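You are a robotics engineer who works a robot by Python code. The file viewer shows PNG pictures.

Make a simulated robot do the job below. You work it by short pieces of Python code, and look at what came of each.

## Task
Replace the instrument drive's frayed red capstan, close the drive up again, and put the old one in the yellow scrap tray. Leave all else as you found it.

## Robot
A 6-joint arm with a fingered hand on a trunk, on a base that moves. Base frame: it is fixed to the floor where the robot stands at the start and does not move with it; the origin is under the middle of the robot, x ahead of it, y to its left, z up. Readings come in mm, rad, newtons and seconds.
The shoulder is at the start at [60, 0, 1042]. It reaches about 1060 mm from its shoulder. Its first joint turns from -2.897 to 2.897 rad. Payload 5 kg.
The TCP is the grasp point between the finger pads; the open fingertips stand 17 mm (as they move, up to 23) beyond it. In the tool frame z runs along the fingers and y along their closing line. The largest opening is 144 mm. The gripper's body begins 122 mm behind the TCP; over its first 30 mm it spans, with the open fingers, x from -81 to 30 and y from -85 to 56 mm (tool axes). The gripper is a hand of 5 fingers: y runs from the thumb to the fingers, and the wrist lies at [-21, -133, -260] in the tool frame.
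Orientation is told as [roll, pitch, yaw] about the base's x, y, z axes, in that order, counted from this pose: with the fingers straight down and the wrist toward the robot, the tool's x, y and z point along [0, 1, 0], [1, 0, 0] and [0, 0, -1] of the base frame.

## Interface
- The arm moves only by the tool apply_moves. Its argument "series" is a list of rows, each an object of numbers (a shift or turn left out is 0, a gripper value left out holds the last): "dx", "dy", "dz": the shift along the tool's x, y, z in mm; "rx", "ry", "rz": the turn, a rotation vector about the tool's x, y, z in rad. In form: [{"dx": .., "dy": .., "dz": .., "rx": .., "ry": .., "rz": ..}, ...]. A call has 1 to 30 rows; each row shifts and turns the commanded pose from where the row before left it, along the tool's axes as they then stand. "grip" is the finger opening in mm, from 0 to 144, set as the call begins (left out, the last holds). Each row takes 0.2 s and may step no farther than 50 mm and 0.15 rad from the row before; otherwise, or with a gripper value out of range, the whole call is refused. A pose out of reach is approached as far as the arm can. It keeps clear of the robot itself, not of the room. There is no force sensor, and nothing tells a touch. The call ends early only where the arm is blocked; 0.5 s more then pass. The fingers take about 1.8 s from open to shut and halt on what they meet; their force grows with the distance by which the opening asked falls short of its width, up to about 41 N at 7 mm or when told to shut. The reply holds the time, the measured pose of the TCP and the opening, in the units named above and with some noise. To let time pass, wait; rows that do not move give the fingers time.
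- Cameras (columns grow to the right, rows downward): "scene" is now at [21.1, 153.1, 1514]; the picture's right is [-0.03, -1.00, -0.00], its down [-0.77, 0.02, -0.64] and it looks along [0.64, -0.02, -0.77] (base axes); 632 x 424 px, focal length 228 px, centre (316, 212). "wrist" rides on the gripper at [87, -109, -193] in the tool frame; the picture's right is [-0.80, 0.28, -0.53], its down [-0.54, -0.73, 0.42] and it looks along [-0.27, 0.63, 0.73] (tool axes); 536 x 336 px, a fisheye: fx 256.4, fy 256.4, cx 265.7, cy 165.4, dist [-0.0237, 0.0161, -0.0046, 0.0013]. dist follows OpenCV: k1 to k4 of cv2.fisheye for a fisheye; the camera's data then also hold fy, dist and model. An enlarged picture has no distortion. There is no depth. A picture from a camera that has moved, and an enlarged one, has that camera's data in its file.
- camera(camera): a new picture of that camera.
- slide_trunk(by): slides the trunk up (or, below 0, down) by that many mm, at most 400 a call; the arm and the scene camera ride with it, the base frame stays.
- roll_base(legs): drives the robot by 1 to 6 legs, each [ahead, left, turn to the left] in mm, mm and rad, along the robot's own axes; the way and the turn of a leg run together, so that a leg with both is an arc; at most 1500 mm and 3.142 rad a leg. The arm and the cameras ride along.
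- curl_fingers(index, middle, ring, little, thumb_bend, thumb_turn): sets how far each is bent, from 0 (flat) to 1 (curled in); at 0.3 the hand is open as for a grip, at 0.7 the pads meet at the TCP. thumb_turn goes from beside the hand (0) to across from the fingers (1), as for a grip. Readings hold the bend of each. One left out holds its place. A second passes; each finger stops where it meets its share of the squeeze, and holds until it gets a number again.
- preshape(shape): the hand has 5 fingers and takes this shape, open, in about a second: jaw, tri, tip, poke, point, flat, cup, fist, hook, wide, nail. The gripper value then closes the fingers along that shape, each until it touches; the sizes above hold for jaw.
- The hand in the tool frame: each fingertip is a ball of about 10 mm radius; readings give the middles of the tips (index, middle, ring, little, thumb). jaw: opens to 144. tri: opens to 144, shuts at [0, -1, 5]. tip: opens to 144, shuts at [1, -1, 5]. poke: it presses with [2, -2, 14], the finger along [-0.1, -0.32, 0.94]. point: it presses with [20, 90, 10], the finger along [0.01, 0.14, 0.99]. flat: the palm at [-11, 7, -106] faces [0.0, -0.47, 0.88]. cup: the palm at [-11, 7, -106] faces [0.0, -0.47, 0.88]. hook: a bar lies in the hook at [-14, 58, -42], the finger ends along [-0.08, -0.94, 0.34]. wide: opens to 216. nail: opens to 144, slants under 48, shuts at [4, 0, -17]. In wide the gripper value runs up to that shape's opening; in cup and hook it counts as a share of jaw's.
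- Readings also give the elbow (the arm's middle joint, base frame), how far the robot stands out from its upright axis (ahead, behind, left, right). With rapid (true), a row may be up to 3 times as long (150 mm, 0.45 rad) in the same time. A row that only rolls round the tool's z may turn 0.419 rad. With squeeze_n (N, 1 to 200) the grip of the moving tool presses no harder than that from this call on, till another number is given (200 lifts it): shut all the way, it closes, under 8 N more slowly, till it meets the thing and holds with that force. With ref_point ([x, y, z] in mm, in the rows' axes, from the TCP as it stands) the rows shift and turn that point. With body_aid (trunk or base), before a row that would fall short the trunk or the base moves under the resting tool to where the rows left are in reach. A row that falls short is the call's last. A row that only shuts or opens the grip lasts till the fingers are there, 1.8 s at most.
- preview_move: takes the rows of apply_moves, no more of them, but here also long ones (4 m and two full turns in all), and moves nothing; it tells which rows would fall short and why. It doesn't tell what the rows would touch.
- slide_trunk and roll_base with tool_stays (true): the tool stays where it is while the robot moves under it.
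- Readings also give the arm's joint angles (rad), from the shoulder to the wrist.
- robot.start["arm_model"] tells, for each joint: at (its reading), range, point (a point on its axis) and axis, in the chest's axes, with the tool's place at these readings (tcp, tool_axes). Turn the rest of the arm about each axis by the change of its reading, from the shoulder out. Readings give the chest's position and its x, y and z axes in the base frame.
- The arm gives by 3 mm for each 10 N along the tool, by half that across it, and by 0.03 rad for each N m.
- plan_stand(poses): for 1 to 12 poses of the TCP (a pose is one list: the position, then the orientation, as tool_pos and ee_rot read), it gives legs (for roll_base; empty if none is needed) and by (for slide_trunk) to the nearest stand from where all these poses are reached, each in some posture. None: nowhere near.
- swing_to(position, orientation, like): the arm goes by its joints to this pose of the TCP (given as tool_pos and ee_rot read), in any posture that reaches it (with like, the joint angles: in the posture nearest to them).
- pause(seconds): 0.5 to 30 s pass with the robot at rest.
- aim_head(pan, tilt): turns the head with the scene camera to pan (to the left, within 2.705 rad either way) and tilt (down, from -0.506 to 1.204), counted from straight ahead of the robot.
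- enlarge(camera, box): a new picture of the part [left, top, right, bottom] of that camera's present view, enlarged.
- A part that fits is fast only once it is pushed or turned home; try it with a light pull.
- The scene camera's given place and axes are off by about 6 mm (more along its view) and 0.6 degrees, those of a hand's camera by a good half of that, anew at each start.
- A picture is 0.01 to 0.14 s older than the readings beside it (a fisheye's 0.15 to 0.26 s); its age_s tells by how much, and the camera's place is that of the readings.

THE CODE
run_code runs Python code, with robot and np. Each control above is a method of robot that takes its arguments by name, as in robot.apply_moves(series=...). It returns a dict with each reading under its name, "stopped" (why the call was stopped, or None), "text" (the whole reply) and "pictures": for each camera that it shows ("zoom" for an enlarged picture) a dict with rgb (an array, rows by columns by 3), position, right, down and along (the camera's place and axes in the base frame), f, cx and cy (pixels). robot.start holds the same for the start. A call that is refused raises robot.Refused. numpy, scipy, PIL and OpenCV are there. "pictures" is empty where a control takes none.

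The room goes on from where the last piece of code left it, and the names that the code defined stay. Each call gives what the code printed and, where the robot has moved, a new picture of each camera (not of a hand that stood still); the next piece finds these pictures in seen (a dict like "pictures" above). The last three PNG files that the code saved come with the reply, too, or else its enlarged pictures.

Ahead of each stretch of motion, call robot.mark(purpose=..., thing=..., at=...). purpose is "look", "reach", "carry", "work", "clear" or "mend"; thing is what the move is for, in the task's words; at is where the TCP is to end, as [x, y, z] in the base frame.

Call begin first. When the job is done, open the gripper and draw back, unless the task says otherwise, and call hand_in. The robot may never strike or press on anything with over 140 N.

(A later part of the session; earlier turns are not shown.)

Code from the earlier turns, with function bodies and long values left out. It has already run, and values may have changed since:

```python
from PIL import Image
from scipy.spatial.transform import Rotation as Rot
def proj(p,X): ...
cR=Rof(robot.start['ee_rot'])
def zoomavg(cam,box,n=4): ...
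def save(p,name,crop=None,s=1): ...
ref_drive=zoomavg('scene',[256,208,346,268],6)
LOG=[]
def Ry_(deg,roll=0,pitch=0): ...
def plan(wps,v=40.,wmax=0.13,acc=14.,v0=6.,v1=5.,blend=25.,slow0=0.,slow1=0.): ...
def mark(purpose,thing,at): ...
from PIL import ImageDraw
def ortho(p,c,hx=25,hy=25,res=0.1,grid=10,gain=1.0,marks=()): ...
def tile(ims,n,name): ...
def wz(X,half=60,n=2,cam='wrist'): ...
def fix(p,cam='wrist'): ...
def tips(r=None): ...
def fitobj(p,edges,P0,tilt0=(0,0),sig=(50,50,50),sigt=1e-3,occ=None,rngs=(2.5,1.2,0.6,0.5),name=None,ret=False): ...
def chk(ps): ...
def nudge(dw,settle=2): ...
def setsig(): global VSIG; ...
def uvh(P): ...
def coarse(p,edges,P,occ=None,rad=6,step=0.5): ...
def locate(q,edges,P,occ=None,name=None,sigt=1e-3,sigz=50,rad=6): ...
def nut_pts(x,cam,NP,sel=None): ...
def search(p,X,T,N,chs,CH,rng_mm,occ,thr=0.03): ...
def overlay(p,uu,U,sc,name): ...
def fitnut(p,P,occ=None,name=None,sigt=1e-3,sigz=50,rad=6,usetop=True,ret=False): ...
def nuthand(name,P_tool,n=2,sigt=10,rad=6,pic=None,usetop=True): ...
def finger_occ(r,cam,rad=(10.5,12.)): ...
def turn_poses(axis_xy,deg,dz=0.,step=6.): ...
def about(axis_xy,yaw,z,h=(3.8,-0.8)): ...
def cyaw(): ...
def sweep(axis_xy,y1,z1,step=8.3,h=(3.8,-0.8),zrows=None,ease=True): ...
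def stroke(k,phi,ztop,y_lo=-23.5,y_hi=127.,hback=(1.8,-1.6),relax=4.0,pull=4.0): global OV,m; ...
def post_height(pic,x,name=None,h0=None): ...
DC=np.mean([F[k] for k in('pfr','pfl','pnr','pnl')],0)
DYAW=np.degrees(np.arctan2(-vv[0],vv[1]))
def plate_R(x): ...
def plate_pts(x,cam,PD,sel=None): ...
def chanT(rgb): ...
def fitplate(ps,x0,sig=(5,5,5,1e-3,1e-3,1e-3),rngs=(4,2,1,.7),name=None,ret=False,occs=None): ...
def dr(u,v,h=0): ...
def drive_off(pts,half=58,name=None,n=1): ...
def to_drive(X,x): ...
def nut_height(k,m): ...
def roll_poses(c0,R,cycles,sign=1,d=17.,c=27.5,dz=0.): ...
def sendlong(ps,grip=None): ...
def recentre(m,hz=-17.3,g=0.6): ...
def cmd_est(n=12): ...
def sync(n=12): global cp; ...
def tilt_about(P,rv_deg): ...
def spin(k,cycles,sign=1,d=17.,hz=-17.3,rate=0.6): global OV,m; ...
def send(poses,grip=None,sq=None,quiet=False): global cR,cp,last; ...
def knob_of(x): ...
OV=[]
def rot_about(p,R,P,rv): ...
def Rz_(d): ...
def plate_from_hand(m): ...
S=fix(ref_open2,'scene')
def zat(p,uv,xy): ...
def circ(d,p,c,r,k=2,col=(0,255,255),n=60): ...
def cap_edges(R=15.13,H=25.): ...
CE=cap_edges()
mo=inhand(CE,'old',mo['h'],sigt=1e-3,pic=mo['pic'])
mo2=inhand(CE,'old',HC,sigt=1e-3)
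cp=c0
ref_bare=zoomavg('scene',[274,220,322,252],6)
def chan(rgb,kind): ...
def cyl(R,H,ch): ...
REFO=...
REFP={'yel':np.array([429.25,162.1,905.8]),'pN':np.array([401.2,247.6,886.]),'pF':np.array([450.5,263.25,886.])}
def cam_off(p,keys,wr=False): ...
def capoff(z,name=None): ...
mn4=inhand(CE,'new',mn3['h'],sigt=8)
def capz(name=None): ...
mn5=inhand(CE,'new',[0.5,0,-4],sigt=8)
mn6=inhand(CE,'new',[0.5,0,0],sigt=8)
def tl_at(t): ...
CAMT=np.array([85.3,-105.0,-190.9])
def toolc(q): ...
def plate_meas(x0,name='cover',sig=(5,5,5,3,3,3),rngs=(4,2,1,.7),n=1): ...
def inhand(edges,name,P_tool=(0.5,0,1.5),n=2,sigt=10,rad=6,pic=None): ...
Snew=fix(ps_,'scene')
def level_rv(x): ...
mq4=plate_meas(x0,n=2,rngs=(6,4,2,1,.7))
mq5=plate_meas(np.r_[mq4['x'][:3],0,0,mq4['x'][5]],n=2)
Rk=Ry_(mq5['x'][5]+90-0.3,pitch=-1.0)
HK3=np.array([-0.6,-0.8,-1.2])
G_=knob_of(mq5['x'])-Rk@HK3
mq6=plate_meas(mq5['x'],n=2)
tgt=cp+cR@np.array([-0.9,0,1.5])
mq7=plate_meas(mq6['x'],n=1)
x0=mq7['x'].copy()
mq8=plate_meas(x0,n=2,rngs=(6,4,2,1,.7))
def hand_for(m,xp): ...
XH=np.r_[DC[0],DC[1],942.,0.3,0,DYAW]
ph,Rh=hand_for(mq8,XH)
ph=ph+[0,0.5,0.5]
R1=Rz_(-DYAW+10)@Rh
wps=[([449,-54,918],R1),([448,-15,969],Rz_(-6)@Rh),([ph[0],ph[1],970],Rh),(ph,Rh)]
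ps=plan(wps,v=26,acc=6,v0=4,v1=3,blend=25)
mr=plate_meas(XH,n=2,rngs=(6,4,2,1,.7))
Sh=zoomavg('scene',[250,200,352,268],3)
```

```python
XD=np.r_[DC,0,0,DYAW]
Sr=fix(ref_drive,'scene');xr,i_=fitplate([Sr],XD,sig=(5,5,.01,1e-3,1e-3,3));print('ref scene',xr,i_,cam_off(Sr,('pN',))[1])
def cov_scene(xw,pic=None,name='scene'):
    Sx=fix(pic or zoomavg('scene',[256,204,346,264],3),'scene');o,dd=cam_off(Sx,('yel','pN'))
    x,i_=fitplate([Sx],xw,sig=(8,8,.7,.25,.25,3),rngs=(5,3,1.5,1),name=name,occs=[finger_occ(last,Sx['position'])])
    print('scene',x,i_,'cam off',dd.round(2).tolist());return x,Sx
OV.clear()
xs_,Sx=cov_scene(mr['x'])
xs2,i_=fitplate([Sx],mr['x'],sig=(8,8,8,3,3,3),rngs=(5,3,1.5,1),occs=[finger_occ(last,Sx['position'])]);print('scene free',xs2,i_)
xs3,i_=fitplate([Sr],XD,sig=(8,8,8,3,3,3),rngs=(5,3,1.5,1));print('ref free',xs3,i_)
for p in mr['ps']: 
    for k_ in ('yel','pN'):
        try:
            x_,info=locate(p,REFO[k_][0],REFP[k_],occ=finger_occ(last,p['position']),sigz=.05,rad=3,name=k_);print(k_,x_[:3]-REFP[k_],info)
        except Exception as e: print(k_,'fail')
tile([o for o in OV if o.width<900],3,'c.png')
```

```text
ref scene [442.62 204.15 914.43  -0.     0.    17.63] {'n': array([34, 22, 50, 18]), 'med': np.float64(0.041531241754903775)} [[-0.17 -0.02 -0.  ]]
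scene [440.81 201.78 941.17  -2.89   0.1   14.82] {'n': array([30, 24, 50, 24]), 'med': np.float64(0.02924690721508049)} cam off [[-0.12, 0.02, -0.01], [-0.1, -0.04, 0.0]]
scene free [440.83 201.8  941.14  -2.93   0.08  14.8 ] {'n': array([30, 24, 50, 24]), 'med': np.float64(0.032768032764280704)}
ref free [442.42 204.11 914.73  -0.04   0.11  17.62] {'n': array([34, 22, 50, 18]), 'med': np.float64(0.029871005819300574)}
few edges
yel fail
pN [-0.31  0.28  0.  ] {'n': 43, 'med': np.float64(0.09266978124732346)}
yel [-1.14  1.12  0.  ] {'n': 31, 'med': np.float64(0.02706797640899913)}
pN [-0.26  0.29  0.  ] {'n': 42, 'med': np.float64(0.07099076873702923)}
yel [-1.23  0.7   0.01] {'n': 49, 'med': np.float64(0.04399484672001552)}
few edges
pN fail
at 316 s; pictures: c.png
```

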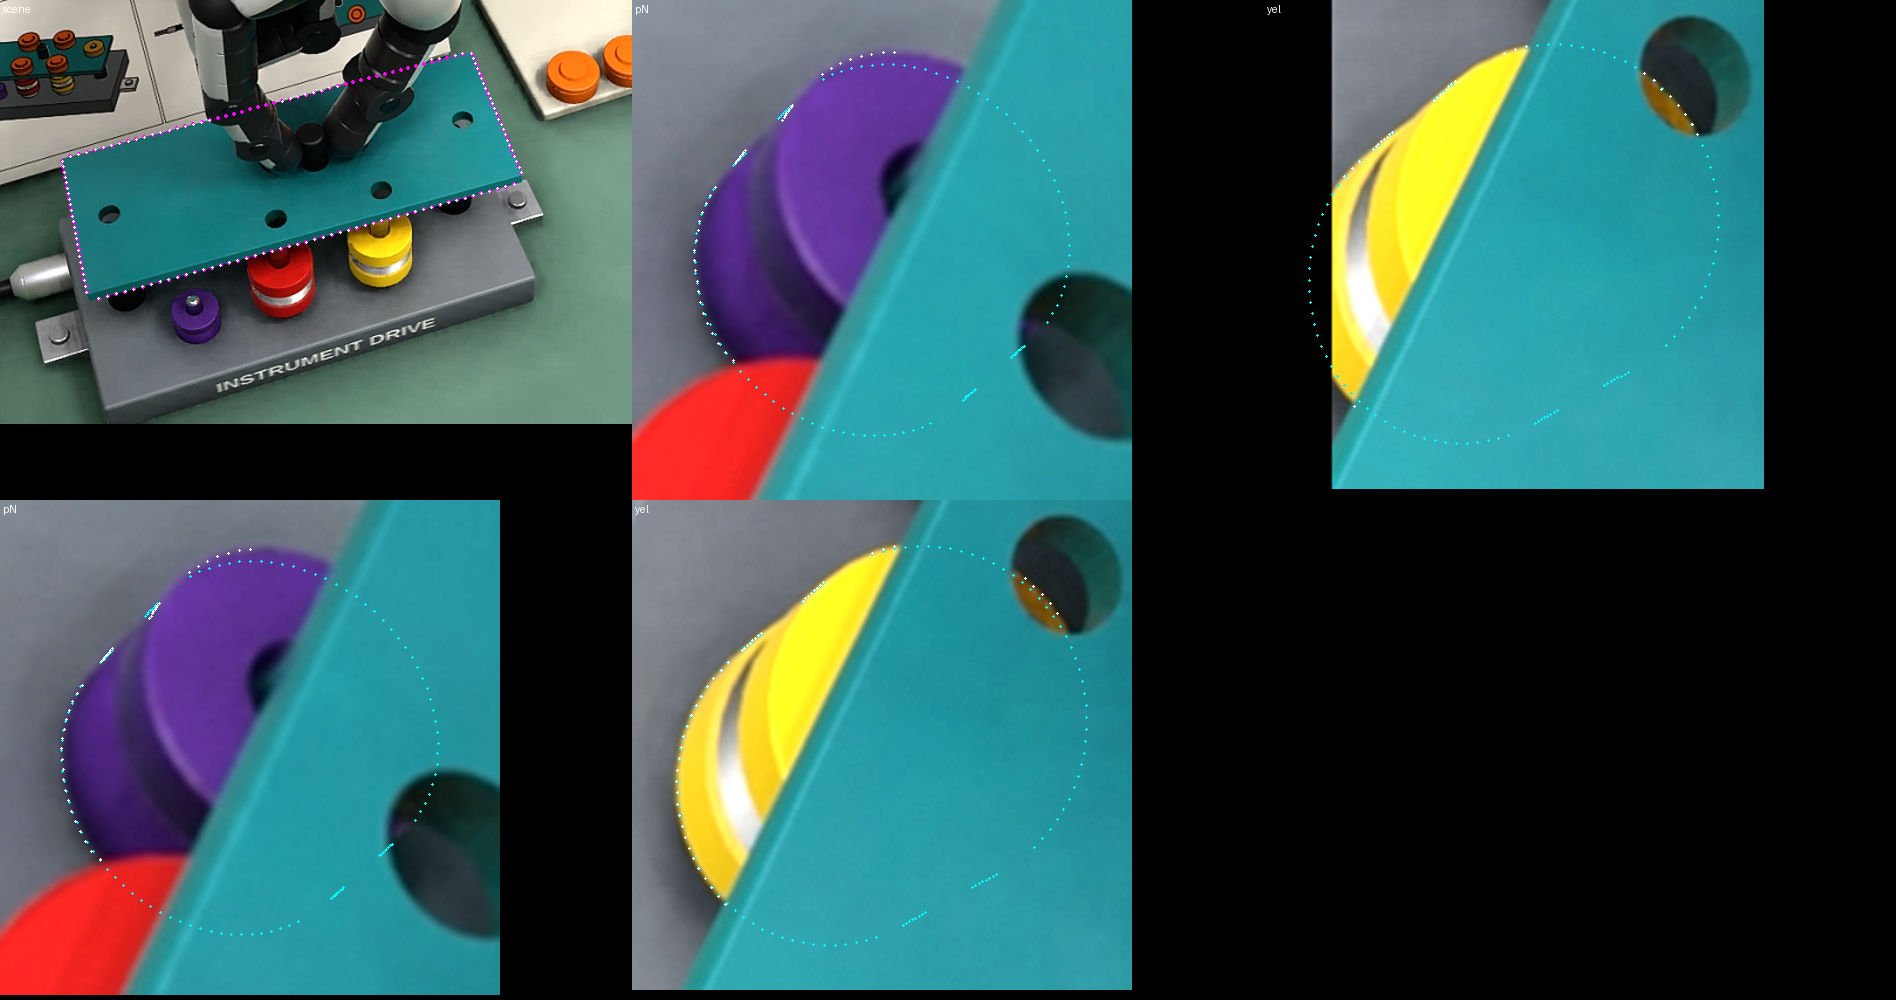

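```python
XT=np.array([442.5,204.13,914.6,0,0.1,17.63])
def plate_move(xc,xt):
    Q=plate_R(xt)@plate_R(xc).T;return np.array(xt[:3])+Q@(cp-xc[:3]),Q@cR
def cov(x0,name='scene'):
    Sx=fix(zoomavg('scene',[256,204,346,264],3),'scene')
    x,i_=fitplate([Sx],x0,sig=(8,8,8,3,3,3),rngs=(5,3,1.5,1),name=name,occs=[finger_occ(last,Sx['position'])])
    print('cover',x,'off',x-XT,i_['n'],'%.3f'%i_['med']);return x,Sx
def interp(p,R,fr):
    rv=Rot.from_matrix(R@cR.T).as_rotvec();return [(cp+(p-cp)*f,Rot.from_rotvec(rv*f).as_matrix()@cR) for f in fr]
xt=XT.copy();xt[2]=939.0;xt[3]=0.4
p_,R_=plate_move(xs2,xt);print(p_-cp)
mark('carry','cover',[p_[0],p_[1],934])
send(interp(p_,R_,(.4,.8,1,1,1)));tips()
OV.clear();xc,Sx=cov(xt);save(Sx,'b.png',s=1.5)
mr2=plate_meas(xc,n=1);save(wz(knob_of(mr2['x']),60,2),'a.png')
```

```text
[ 2.13  1.45 -2.66]
t=317.0 pos=[446.5 194.5 957.8] cmd=[448.07 194.91 958.45] err=[-1.57 -0.41 -0.65] yaw=109.7 rerr=[-0.1   0.23  0.27] open=11.9 stopped=None
index [439.4  206.79 953.27] thumb [451.01 178.69 952.37] mid [445.2  192.74 952.82] | tool [ 2.6 13.2  6.4] [  1.1 -17.    3.1]
cover [442.85 203.9  938.65  -0.18   0.14  18.11] off [ 0.35 -0.23 24.05 -0.18  0.04  0.48] [31 24 50 24] 0.027
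cover [445.11 204.42 939.45   0.01  -0.08  17.83] knob in tool [-0.23  0.03 -0.92] axis [-0.38  7.96] tcp by cam [448.7  193.08 958.14] [47 22 90 14] 0.049
at 317 s; pictures: scene, wrist, b.png, a.png
```

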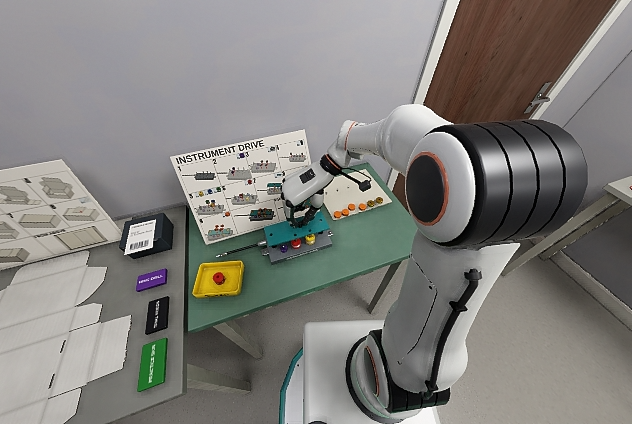

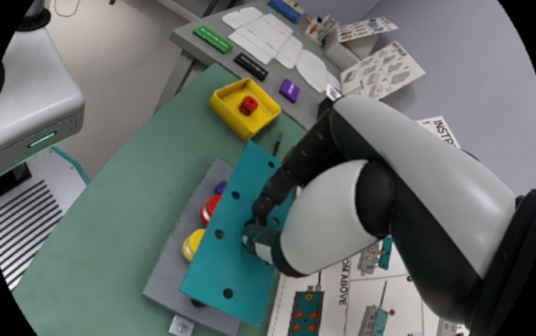

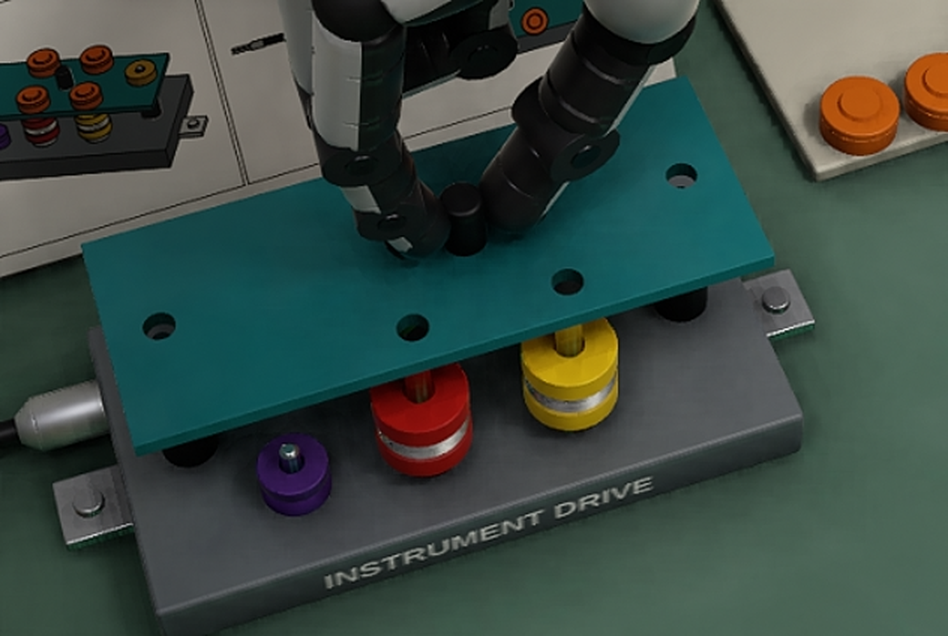

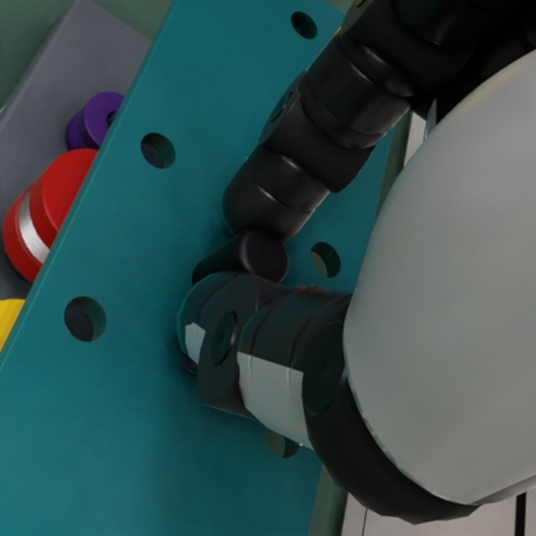

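```python
xt=XT.copy();xt[2]=937.5;xt[3]=0.1;xt[5]+=0.05
p_,R_=plate_move(xc,xt)
send([(p_,R_)]+[(p_+[0,0,-z],R_) for z in (1.2,2.6,4.2,6,6,6)]);tips()
xt[2]-=6
OV.clear();xc,Sx=cov(xt);save(Sx,'b.png',s=1.5)
mr2=plate_meas(xc,n=1);save(wz(knob_of(mr2['x']),70,2),'a.png')
```

```text
t=318.5 pos=[448.7 193.6 949.8] cmd=[447.61 194.98 951.3 ] err=[ 1.09 -1.38 -1.5 ] yaw=109.0 rerr=[ 0.11  0.3  -0.01] open=11.9 stopped=None
index [441.75 206.01 945.38] thumb [453.01 177.78 944.23] mid [447.38 191.9  944.8 ] | tool [ 2.6 13.2  6.4] [  1.1 -17.    3.1]
cover [443.34 203.53 930.87   0.28  -0.02  17.48] off [ 0.84 -0.6  16.27  0.28 -0.12 -0.15] [20 24 50 24] 0.030
cover [443.59 205.01 930.98   0.36   0.04  17.33] knob in tool [ 0.57  0.29 -0.88] axis [-0.49  8.04] tcp by cam [447.97 193.53 949.6 ] [44 21 90 15] 0.054
at 319 s; pictures: scene, wrist, b.png, a.png
```

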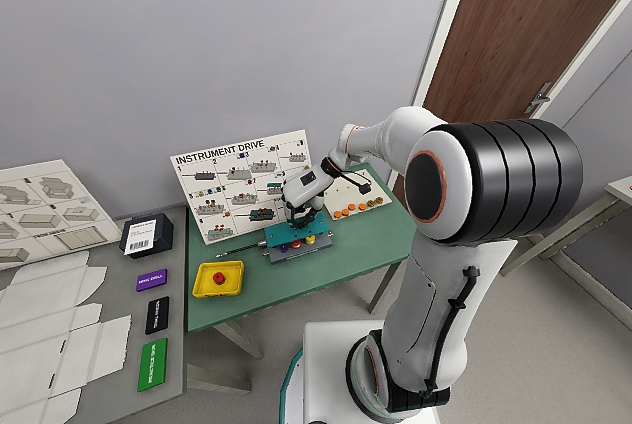

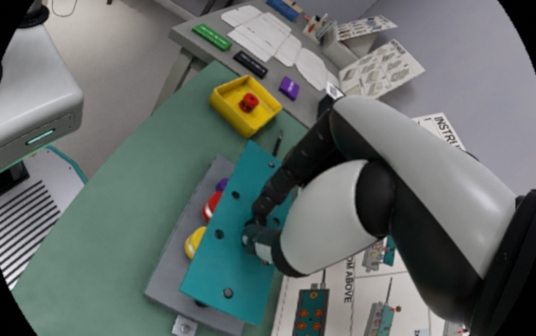

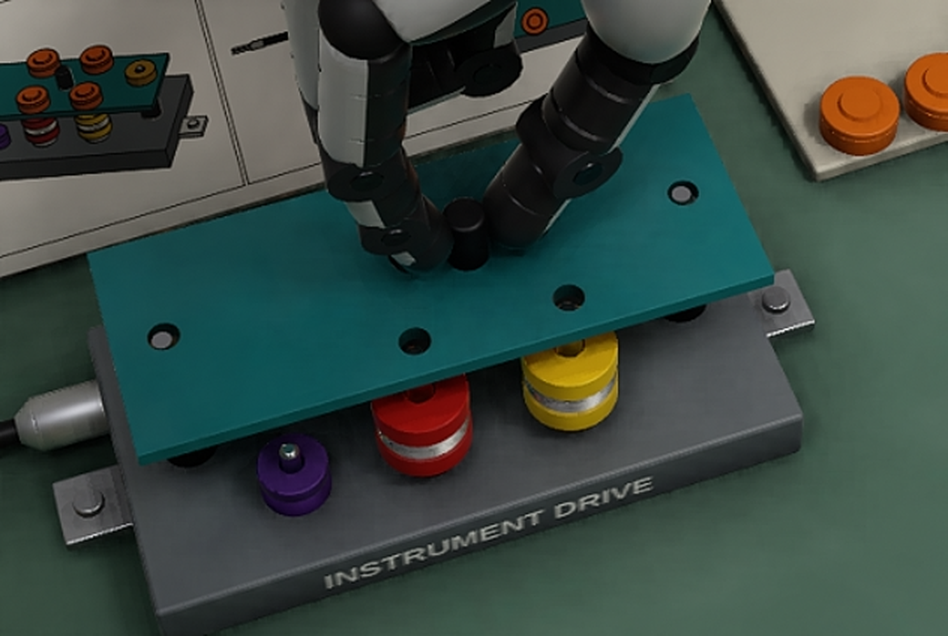

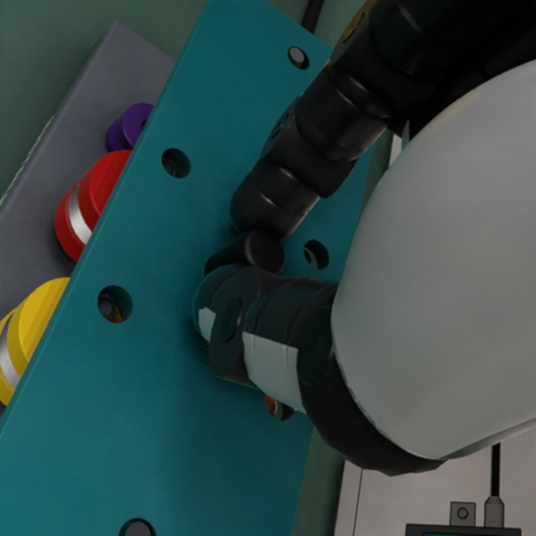

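```python
d_=np.array([-0.55,0.4,0])
send([(cp+d_+[0,0,-z],cR) for z in (1,2.5,4,6,8.5,11,13.5,15.3,16.3,16.3,16.3)]);tips()
OV.clear();xc,Sx=cov(XT);save(Sx,'b.png',s=1.5)
mr2=plate_meas(xc,n=1);save(wz(knob_of(mr2['x']),70,2),'a.png')
```

```text
t=320.8 pos=[446.7 193.5 934.1] cmd=[447.09 195.37 935.  ] err=[-0.39 -1.87 -0.9 ] yaw=109.2 rerr=[-0.07 -0.06  0.18] open=9.0 stopped=None
index [439.74 205.88 929.59] thumb [450.81 177.92 927.74] mid [445.28 191.9  928.67] | tool [ 2.6 13.2  6.4] [  1.3 -16.8   4. ]
cover [443.29 203.89 915.04  -0.04   0.27  17.64] off [ 0.79 -0.24  0.44 -0.04  0.17  0.01] [29 24 50 24] 0.026
cover [443.35 204.87 915.58  -0.     0.22  17.46] knob in tool [-0.37 -0.28  0.07] axis [-1.06  8.04] tcp by cam [446.78 193.62 935.26] [48 15 84 18] 0.052
at 321 s; pictures: scene, wrist, b.png, a.png
```

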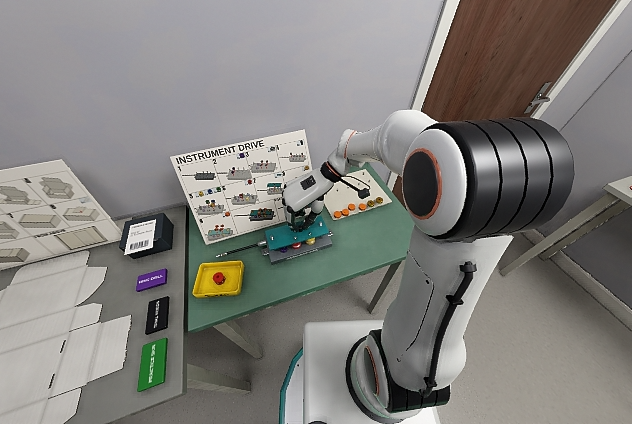

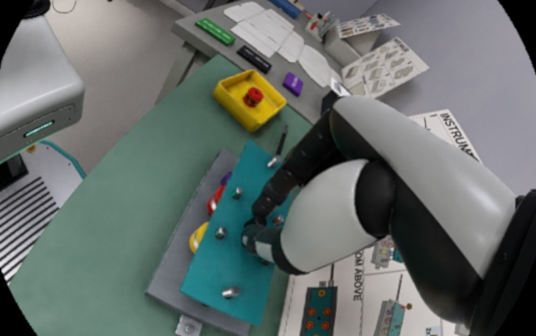

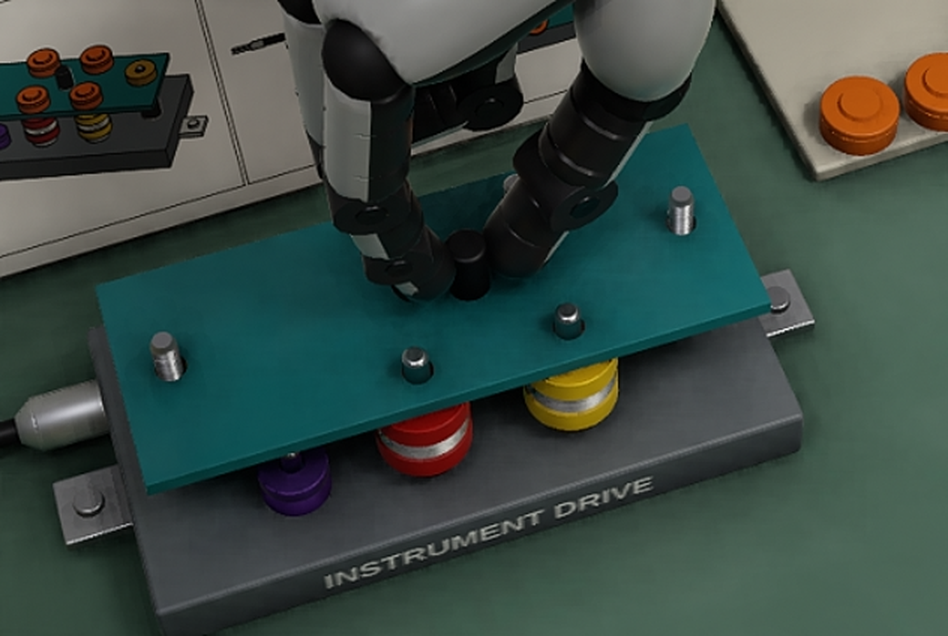

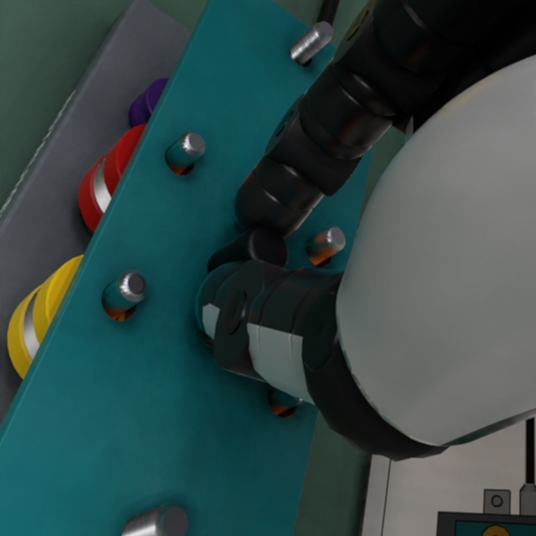

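```python
mark('work','cover',cp+[0,0,-2])
Z_NEU=cp[2]-0.5
d_=np.array([-0.7,0.1,0])
send([(cp+d_+[0,0,-z],cR) for z in (0,1.5,3,4.5,6,6,6)]);tips()
OV.clear();xc,Sx=cov(XT);save(Sx,'b.png',s=1.5)
mr2=plate_meas(xc,n=1);save(wz(knob_of(mr2['x']),70,2),'a.png')
```

```text
t=322.3 pos=[447.4 194.7 934.4] cmd=[446.39 195.52 928.98] err=[ 1.01 -0.82  5.42] yaw=109.1 rerr=[-0.14 -0.21  0.1 ] open=8.9 stopped=None
index [440.46 207.08 929.86] thumb [451.51 179.11 928.07] mid [445.99 193.1  928.97] | tool [ 2.6 13.2  6.4] [  1.3 -16.8   4. ]
cover [442.6  204.6  914.97   0.06   0.07  17.64] off [ 0.1   0.47  0.37  0.06 -0.03  0.01] [29 24 50 24] 0.029
cover [443.47 205.98 914.61   0.02  -0.05  17.44] knob in tool [-0.28 -0.47 -0.11] axis [-0.91  8.  ] tcp by cam [446.82 194.95 934.16] [41 15 86 18] 0.044
at 322 s; pictures: scene, wrist, b.png, a.png
```

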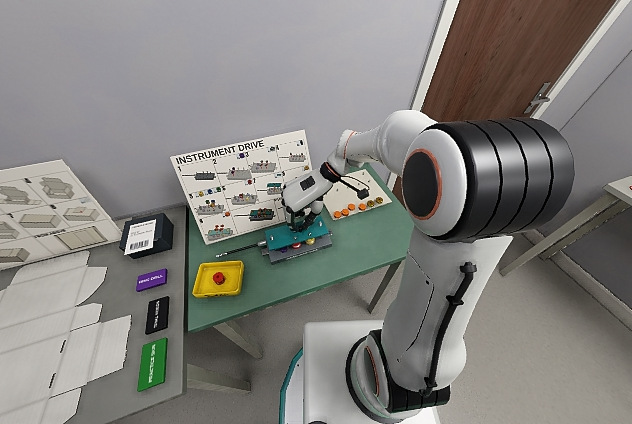

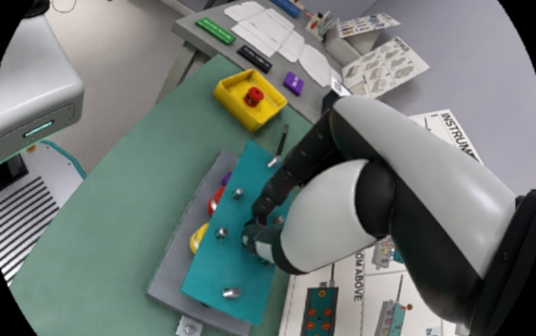

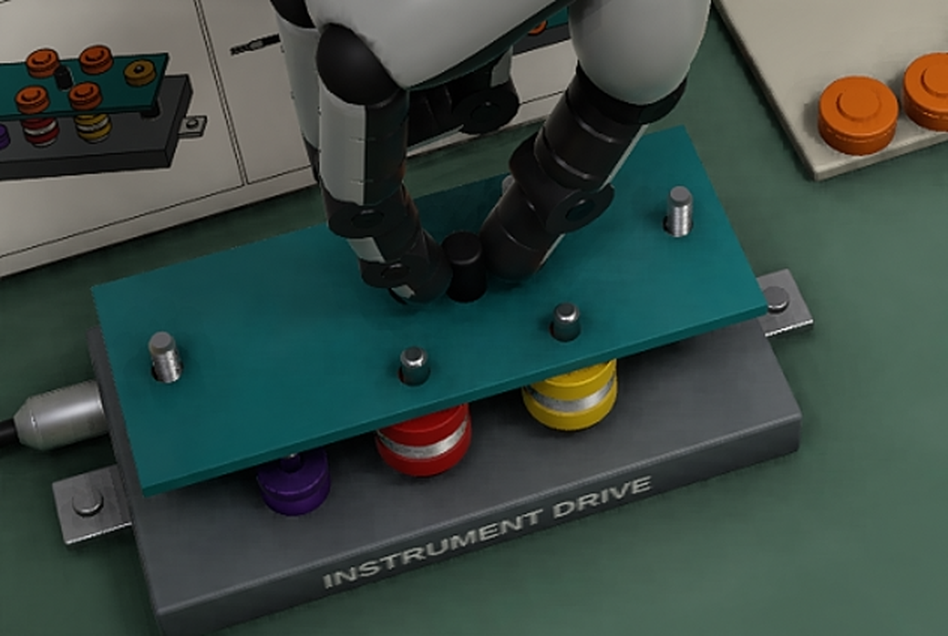

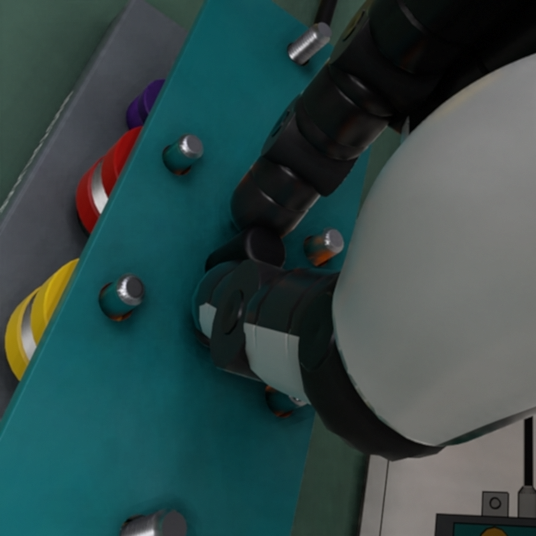

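```python
send([(np.array([cp[0],cp[1]-0.3,z]),cR) for z in (932,Z_NEU+0.5,Z_NEU+2.4,Z_NEU+2.4,Z_NEU+2.4)]);tips()
OV.clear();xc,Sx=cov(XT);save(Sx,'b.png',s=1.5)
mr2=plate_meas(xc,n=1)
```

```text
t=323.6 pos=[447.6 193.5 935.9] cmd=[446.36 195.25 936.93] err=[ 1.24 -1.75 -1.03] yaw=109.2 rerr=[-0.07 -0.06  0.18] open=8.5 stopped=None
index [440.64 205.88 931.39] thumb [452.27 176.95 928.78] mid [446.46 191.41 930.09] | tool [ 2.6 13.2  6.4] [  1.1 -18.    4.6]
cover [443.33 203.6  916.15  -0.5    1.14  17.64] off [ 0.83 -0.53  1.55 -0.5   1.04  0.01] [31 24 50 24] 0.031
cover [444.5  203.54 915.94  -0.37   0.96  17.46] knob in tool [-0.49 -0.6   0.44] axis [-1.88  8.14] tcp by cam [447.98 192.62 936.06] [50 16 88 18] 0.041
at 324 s; pictures: scene, wrist, b.png
```

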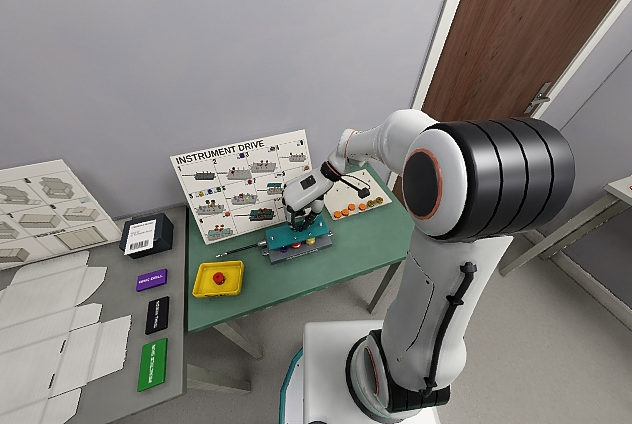

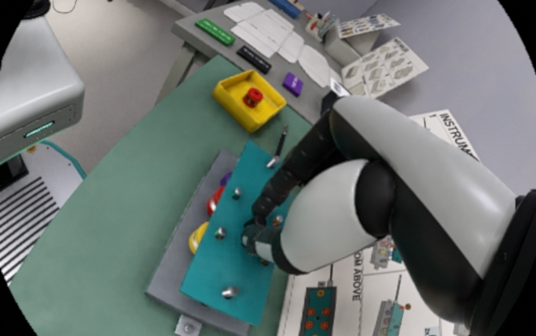

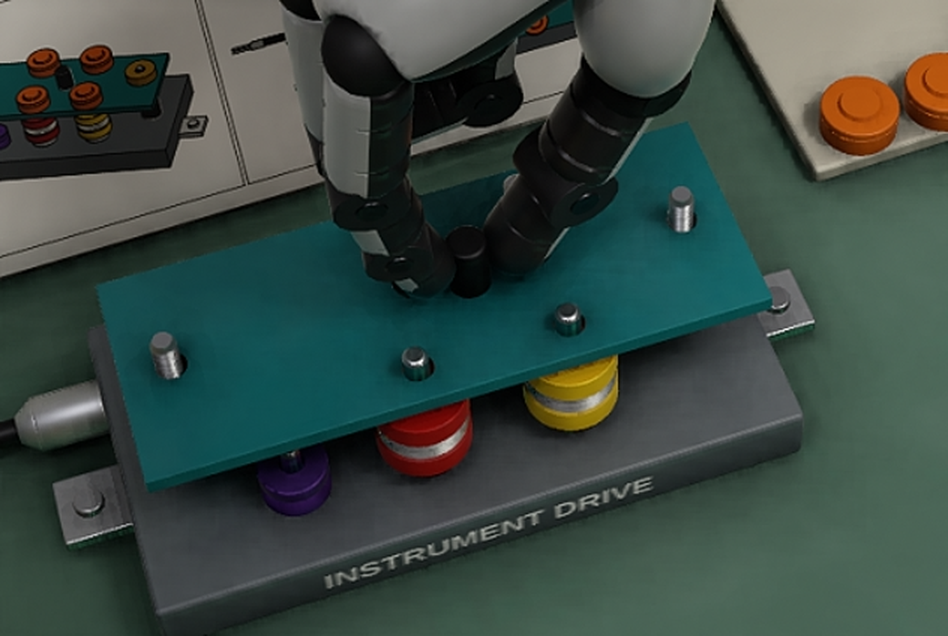

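```python
import os,glob
print(os.getcwd());fs=sorted(glob.glob('*.png'),key=os.path.getmtime);print(len(fs),fs[-10:])
for nm,m_,t in (('free',mn4,289.3),('press',mn5,291.2),('pull',mn6,292.5)):
    (tp,tR),r=tl_at(t);q=fix(m_['pic']);tpc=q['position']-tR@CAMT
    print(nm,'tool',tp,'cam tcp',tpc,'joint',r['joint angles'],'cap in hand',tR.T@(m_['x'][:3]-tpc))
print([ (L['r']['t'],L['cp'].round(1).tolist(),(np.array(L['r']['tool_pos'])-L['cp']).round(1).tolist()) for L in LOG if 262<L['r']['t']<294])
```

```text
/workdir/runs/start0
3 ['c.png', 'a.png', 'b.png']
free tool [414.4 208.6 911.8] cam tcp [415.22 208.97 912.6 ] joint [-0.248, -0.223, 0.0, 2.482, 0.815, 0.642, -1.688] cap in hand [ 0.75 -0.46 -0.32]
press tool [415.1 208.7 905. ] cam tcp [414.39 208.49 905.65] joint [-0.244, -0.206, 0.0, 2.489, 0.86, 0.627, -1.731] cap in hand [0.88 1.79 0.6 ]
pull tool [415.6 208.2 906.8] cam tcp [415.21 207.09 907.6 ] joint [-0.243, -0.213, 0.0, 2.485, 0.84, 0.637, -1.714] cap in hand [1.66 1.21 0.83]
[(262.9, [415.1, 207.8, 906.1], [1.3, 0.1, 0.3]), (264.7, [413.7, 208.7, 906.1], [0.8, -0.4, -0.5]), (266.5, [413.7, 208.7, 921.2], [0.6, -0.5, -0.1]), (271.0, [312.0, 440.0, 882.0], [-0.5, -0.6, -1.5]), (278.3, [700.0, 0.1, 884.7], [0.7, 0.9, 0.5]), (280.0, [700.3, -0.1, 884.7], [0.2, -0.3, 0.4]), (281.6, [700.3, -0.1, 904.7], [0.5, 0.4, 0.2]), (285.1, [415.3, 208.0, 956.5], [0.5, -0.6, -0.6]), (286.2, [415.9, 209.4, 952.0], [0.2, -1.3, 0.4]), (289.3, [415.8, 209.5, 912.1], [-1.4, -0.9, -0.3]), (291.2, [415.6, 209.1, 900.5], [-0.5, -0.4, 4.5]), (292.5, [415.4, 208.7, 908.3], [0.2, -0.5, -1.5])]
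at 324 s; pictures: none, as the robot has not moved
```

```python
for nm in ('ref_drive','S0','S2','S7','S7d','Sa','Sn','Sn2','Sn3'):
    p=globals()[nm]
    if not isinstance(p,dict) or 'rgb' not in p: print(nm,type(p));continue
    q=p if abs(np.array(p['position'])[2]-1514)>4 else fix(p,'scene')
    try:
        x,i_=fitplate([q],XD,sig=(5,5,.01,1e-3,1e-3,3));o=cam_off(q,('pN',))[1]
        print(nm,round(p['f']),np.round(p['position'],1),x[[0,1,5]],i_['n'],'%.3f'%i_['med'],o)
    except Exception as e: print(nm,'fail',e)
OV.clear()
for nm,q in (('old',S),('new',Snew)):
    x_,i_=fitobj(q,cap_edges(15.13,25.3),np.array([414.51,207.75,906]),sig=(5,5,.01),sigt=5,rngs=(2,1.5,1,.7),name=nm);print(nm,x_,i_)
    x_,i_=fitobj(q,REFO['yel'][0],REFP['yel'],sig=(5,5,.01),sigt=5);print('  yel',x_,i_)
a=ortho(S,[414.5,207.75,906],20,20,0.08,grid=0,gain=1.6,marks=[(414.5,207.75,4.75),(414.5,207.75,15)]);b=ortho(Snew,[414.5,207.75,906],20,20,0.08,grid=0,gain=1.6,marks=[(414.5,207.75,4.75),(414.5,207.75,15)])
Sb=fix(ref_bare,'scene');c=ortho(Sb,[414.5,207.75,880.6],20,20,0.08,grid=0,gain=1.6,marks=[(414.5,207.75,4),(414.5,207.75,11)])
tile([a,b,c],3,'a.png');tile(OV,2,'c.png')
```

```text
ref_drive 1600 [  21.1  153.1 1514. ] [442.62 204.15  17.63] [34 22 50 18] 0.042 [[-0.17 -0.02 -0.  ]]
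S0 228 [  21.1  153.1 1514. ] [445.06 205.21  17.44] [ 1  0 27  3] 0.264 [[0.5  0.56 0.  ]]
S2 1600 [  20.8  154.3 1513.9] [442.59 204.16  17.64] [18 22 50  0] 0.035 [[-0.24 -0.01 -0.  ]]
few edges
S7 fail cannot access local variable 's' where it is not associated with a value
S7d 1600 [  20.8  154.  1514.2] [442.63 204.12  17.63] [34 22 50 18] 0.039 [[-0.19 -0.05 -0.  ]]
Sa 1600 [  20.8  154.3 1513.9] [442.55 204.14  17.64] [19 22 38 17] 0.046 [[-0.25 -0.07 -0.  ]]
Sn 1600 [  22.   153.4 1514. ] [442.65 204.15  17.63] [46 22 50 17] 0.035 [[-0.12 -0.02 -0.  ]]
few edges
Sn2 fail cannot access local variable 's' where it is not associated with a value
Sn3 1600 [  22.  153. 1514.] [442.78 204.11  17.68] [46 24 50 24] 0.035 [[-0.18 -0.06 -0.  ]]
old [414.56 207.75 906.    -0.03  -0.55] {'n': 107, 'med': np.float64(0.07154212267092641)}
  yel [429.43 162.09 905.8   -0.17   0.83] {'n': 107, 'med': np.float64(0.11159781716436644)}
new [413.93 207.76 906.    -0.02  -0.57] {'n': 106, 'med': np.float64(0.07152096008653798)}
  yel [429.3  162.05 905.8   -0.15   0.72] {'n': 107, 'med': np.float64(0.11207591808556142)}
at 324 s; pictures: a.png, c.png
```

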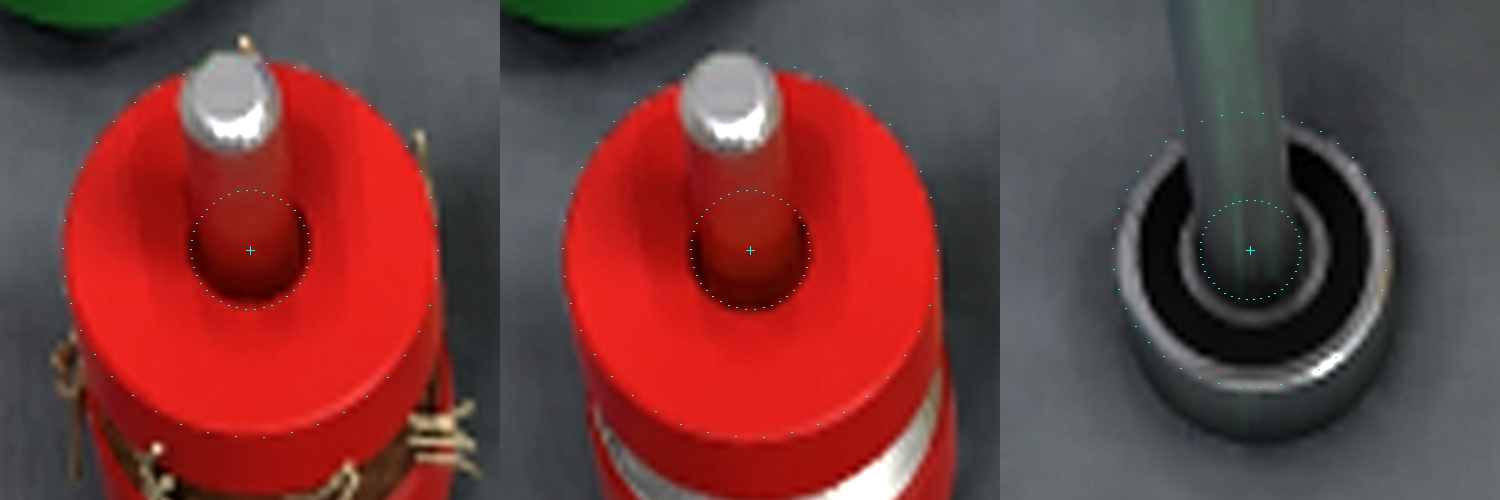

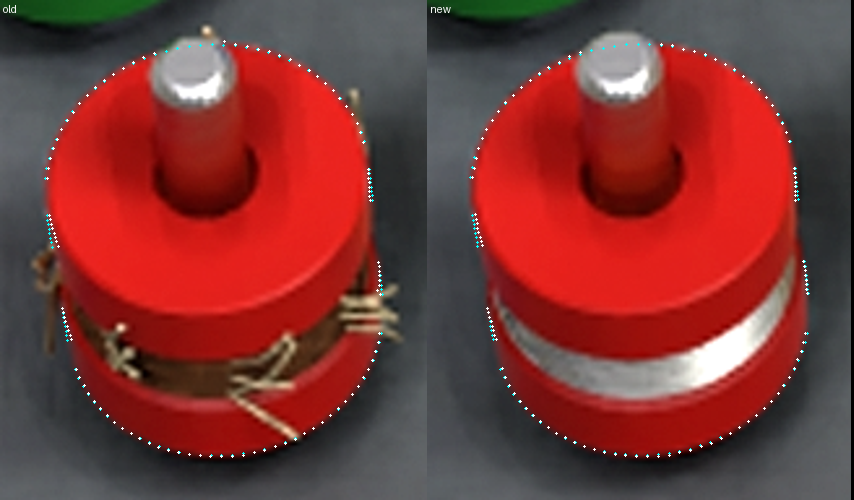

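```python
def warp_to(q,ref):
    # resample q into the viewing direction/focal of ref (pure rotation in the tool frame)
    return q
ims=[]
for nm,m_,t in (('old open',mo,262.9),('old grip',mo2,264.7),('free',mn4,289.3),('press',mn5,291.2),('pull',mn6,292.5)):
    q=fix(m_['pic']);im=Image.fromarray(np.clip(q['rgb']*1.4,0,255).astype(np.uint8));d=ImageDraw.Draw(im)
    xp,ip=locate(q,REFO['pN'][0],REFP['pN'],sigz=.05,rad=3)
    o=xp[:3]-REFP['pN']
    (tp,tR),r=tl_at(t)
    xc_,ic=fitobj(q,CE,np.array([414.5,207.8,m_['x'][2]])+o,sig=(5,5,5),sigt=1e-3,occ=finger_occ(r,q['position']),rngs=(3,1.5,1,.7))
    zf=912.3 if nm=='free' else 906.
    xd_,ic=fitobj(q,CE,np.array([414.5,207.8,zf])+o,sig=(5,5,.01),sigt=1e-3,occ=finger_occ(r,q['position']),rngs=(3,1.5,1,.7))
    print(nm,'pN off',o,ip['n'],'cap free-z',xc_[:3]-o,'cap z fixed',xd_[:3]-o,ic)
    circ(d,q,np.array([414.5,207.8,925])+o,3,k=1,n=20);d.text((3,3),nm,fill='white')
    u=proj(q,np.array([414.5,207.8,905])+o).astype(int);ims.append(im.crop((u[0]-190,u[1]-130,u[0]+130,u[1]+150)).resize((640,560),Image.BICUBIC))
tile(ims,3,'a.png')
```

```text
old open pN off [-0.26  1.08 -0.01] 69 cap free-z [414.48 208.3  906.26] cap z fixed [414.64 208.36 906.  ] {'n': 96, 'med': np.float64(0.10763439815143198)}
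old grip pN off [-1.34  1.09 -0.01] 91 cap free-z [414.37 207.2  905.15] cap z fixed [413.84 206.95 906.  ] {'n': 67, 'med': np.float64(0.06728450358197953)}
free pN off [ 0.75  0.94 -0.  ] 112 cap free-z [413.32 207.8  913.16] cap z fixed [413.83 208.02 912.3 ] {'n': 76, 'med': np.float64(0.10484673751324569)}
press pN off [ 0.08  2.18 -0.01] 75 cap free-z [413.32 207.61 905.92] cap z fixed [413.28 207.6  906.  ] {'n': 71, 'med': np.float64(0.0669686031006051)}
pull pN off [0.51 1.4  0.  ] 100 cap free-z [413.08 207.13 907.44] cap z fixed [413.88 207.45 906.  ] {'n': 67, 'med': np.float64(0.057564131377890286)}
at 324 s; pictures: a.png
```

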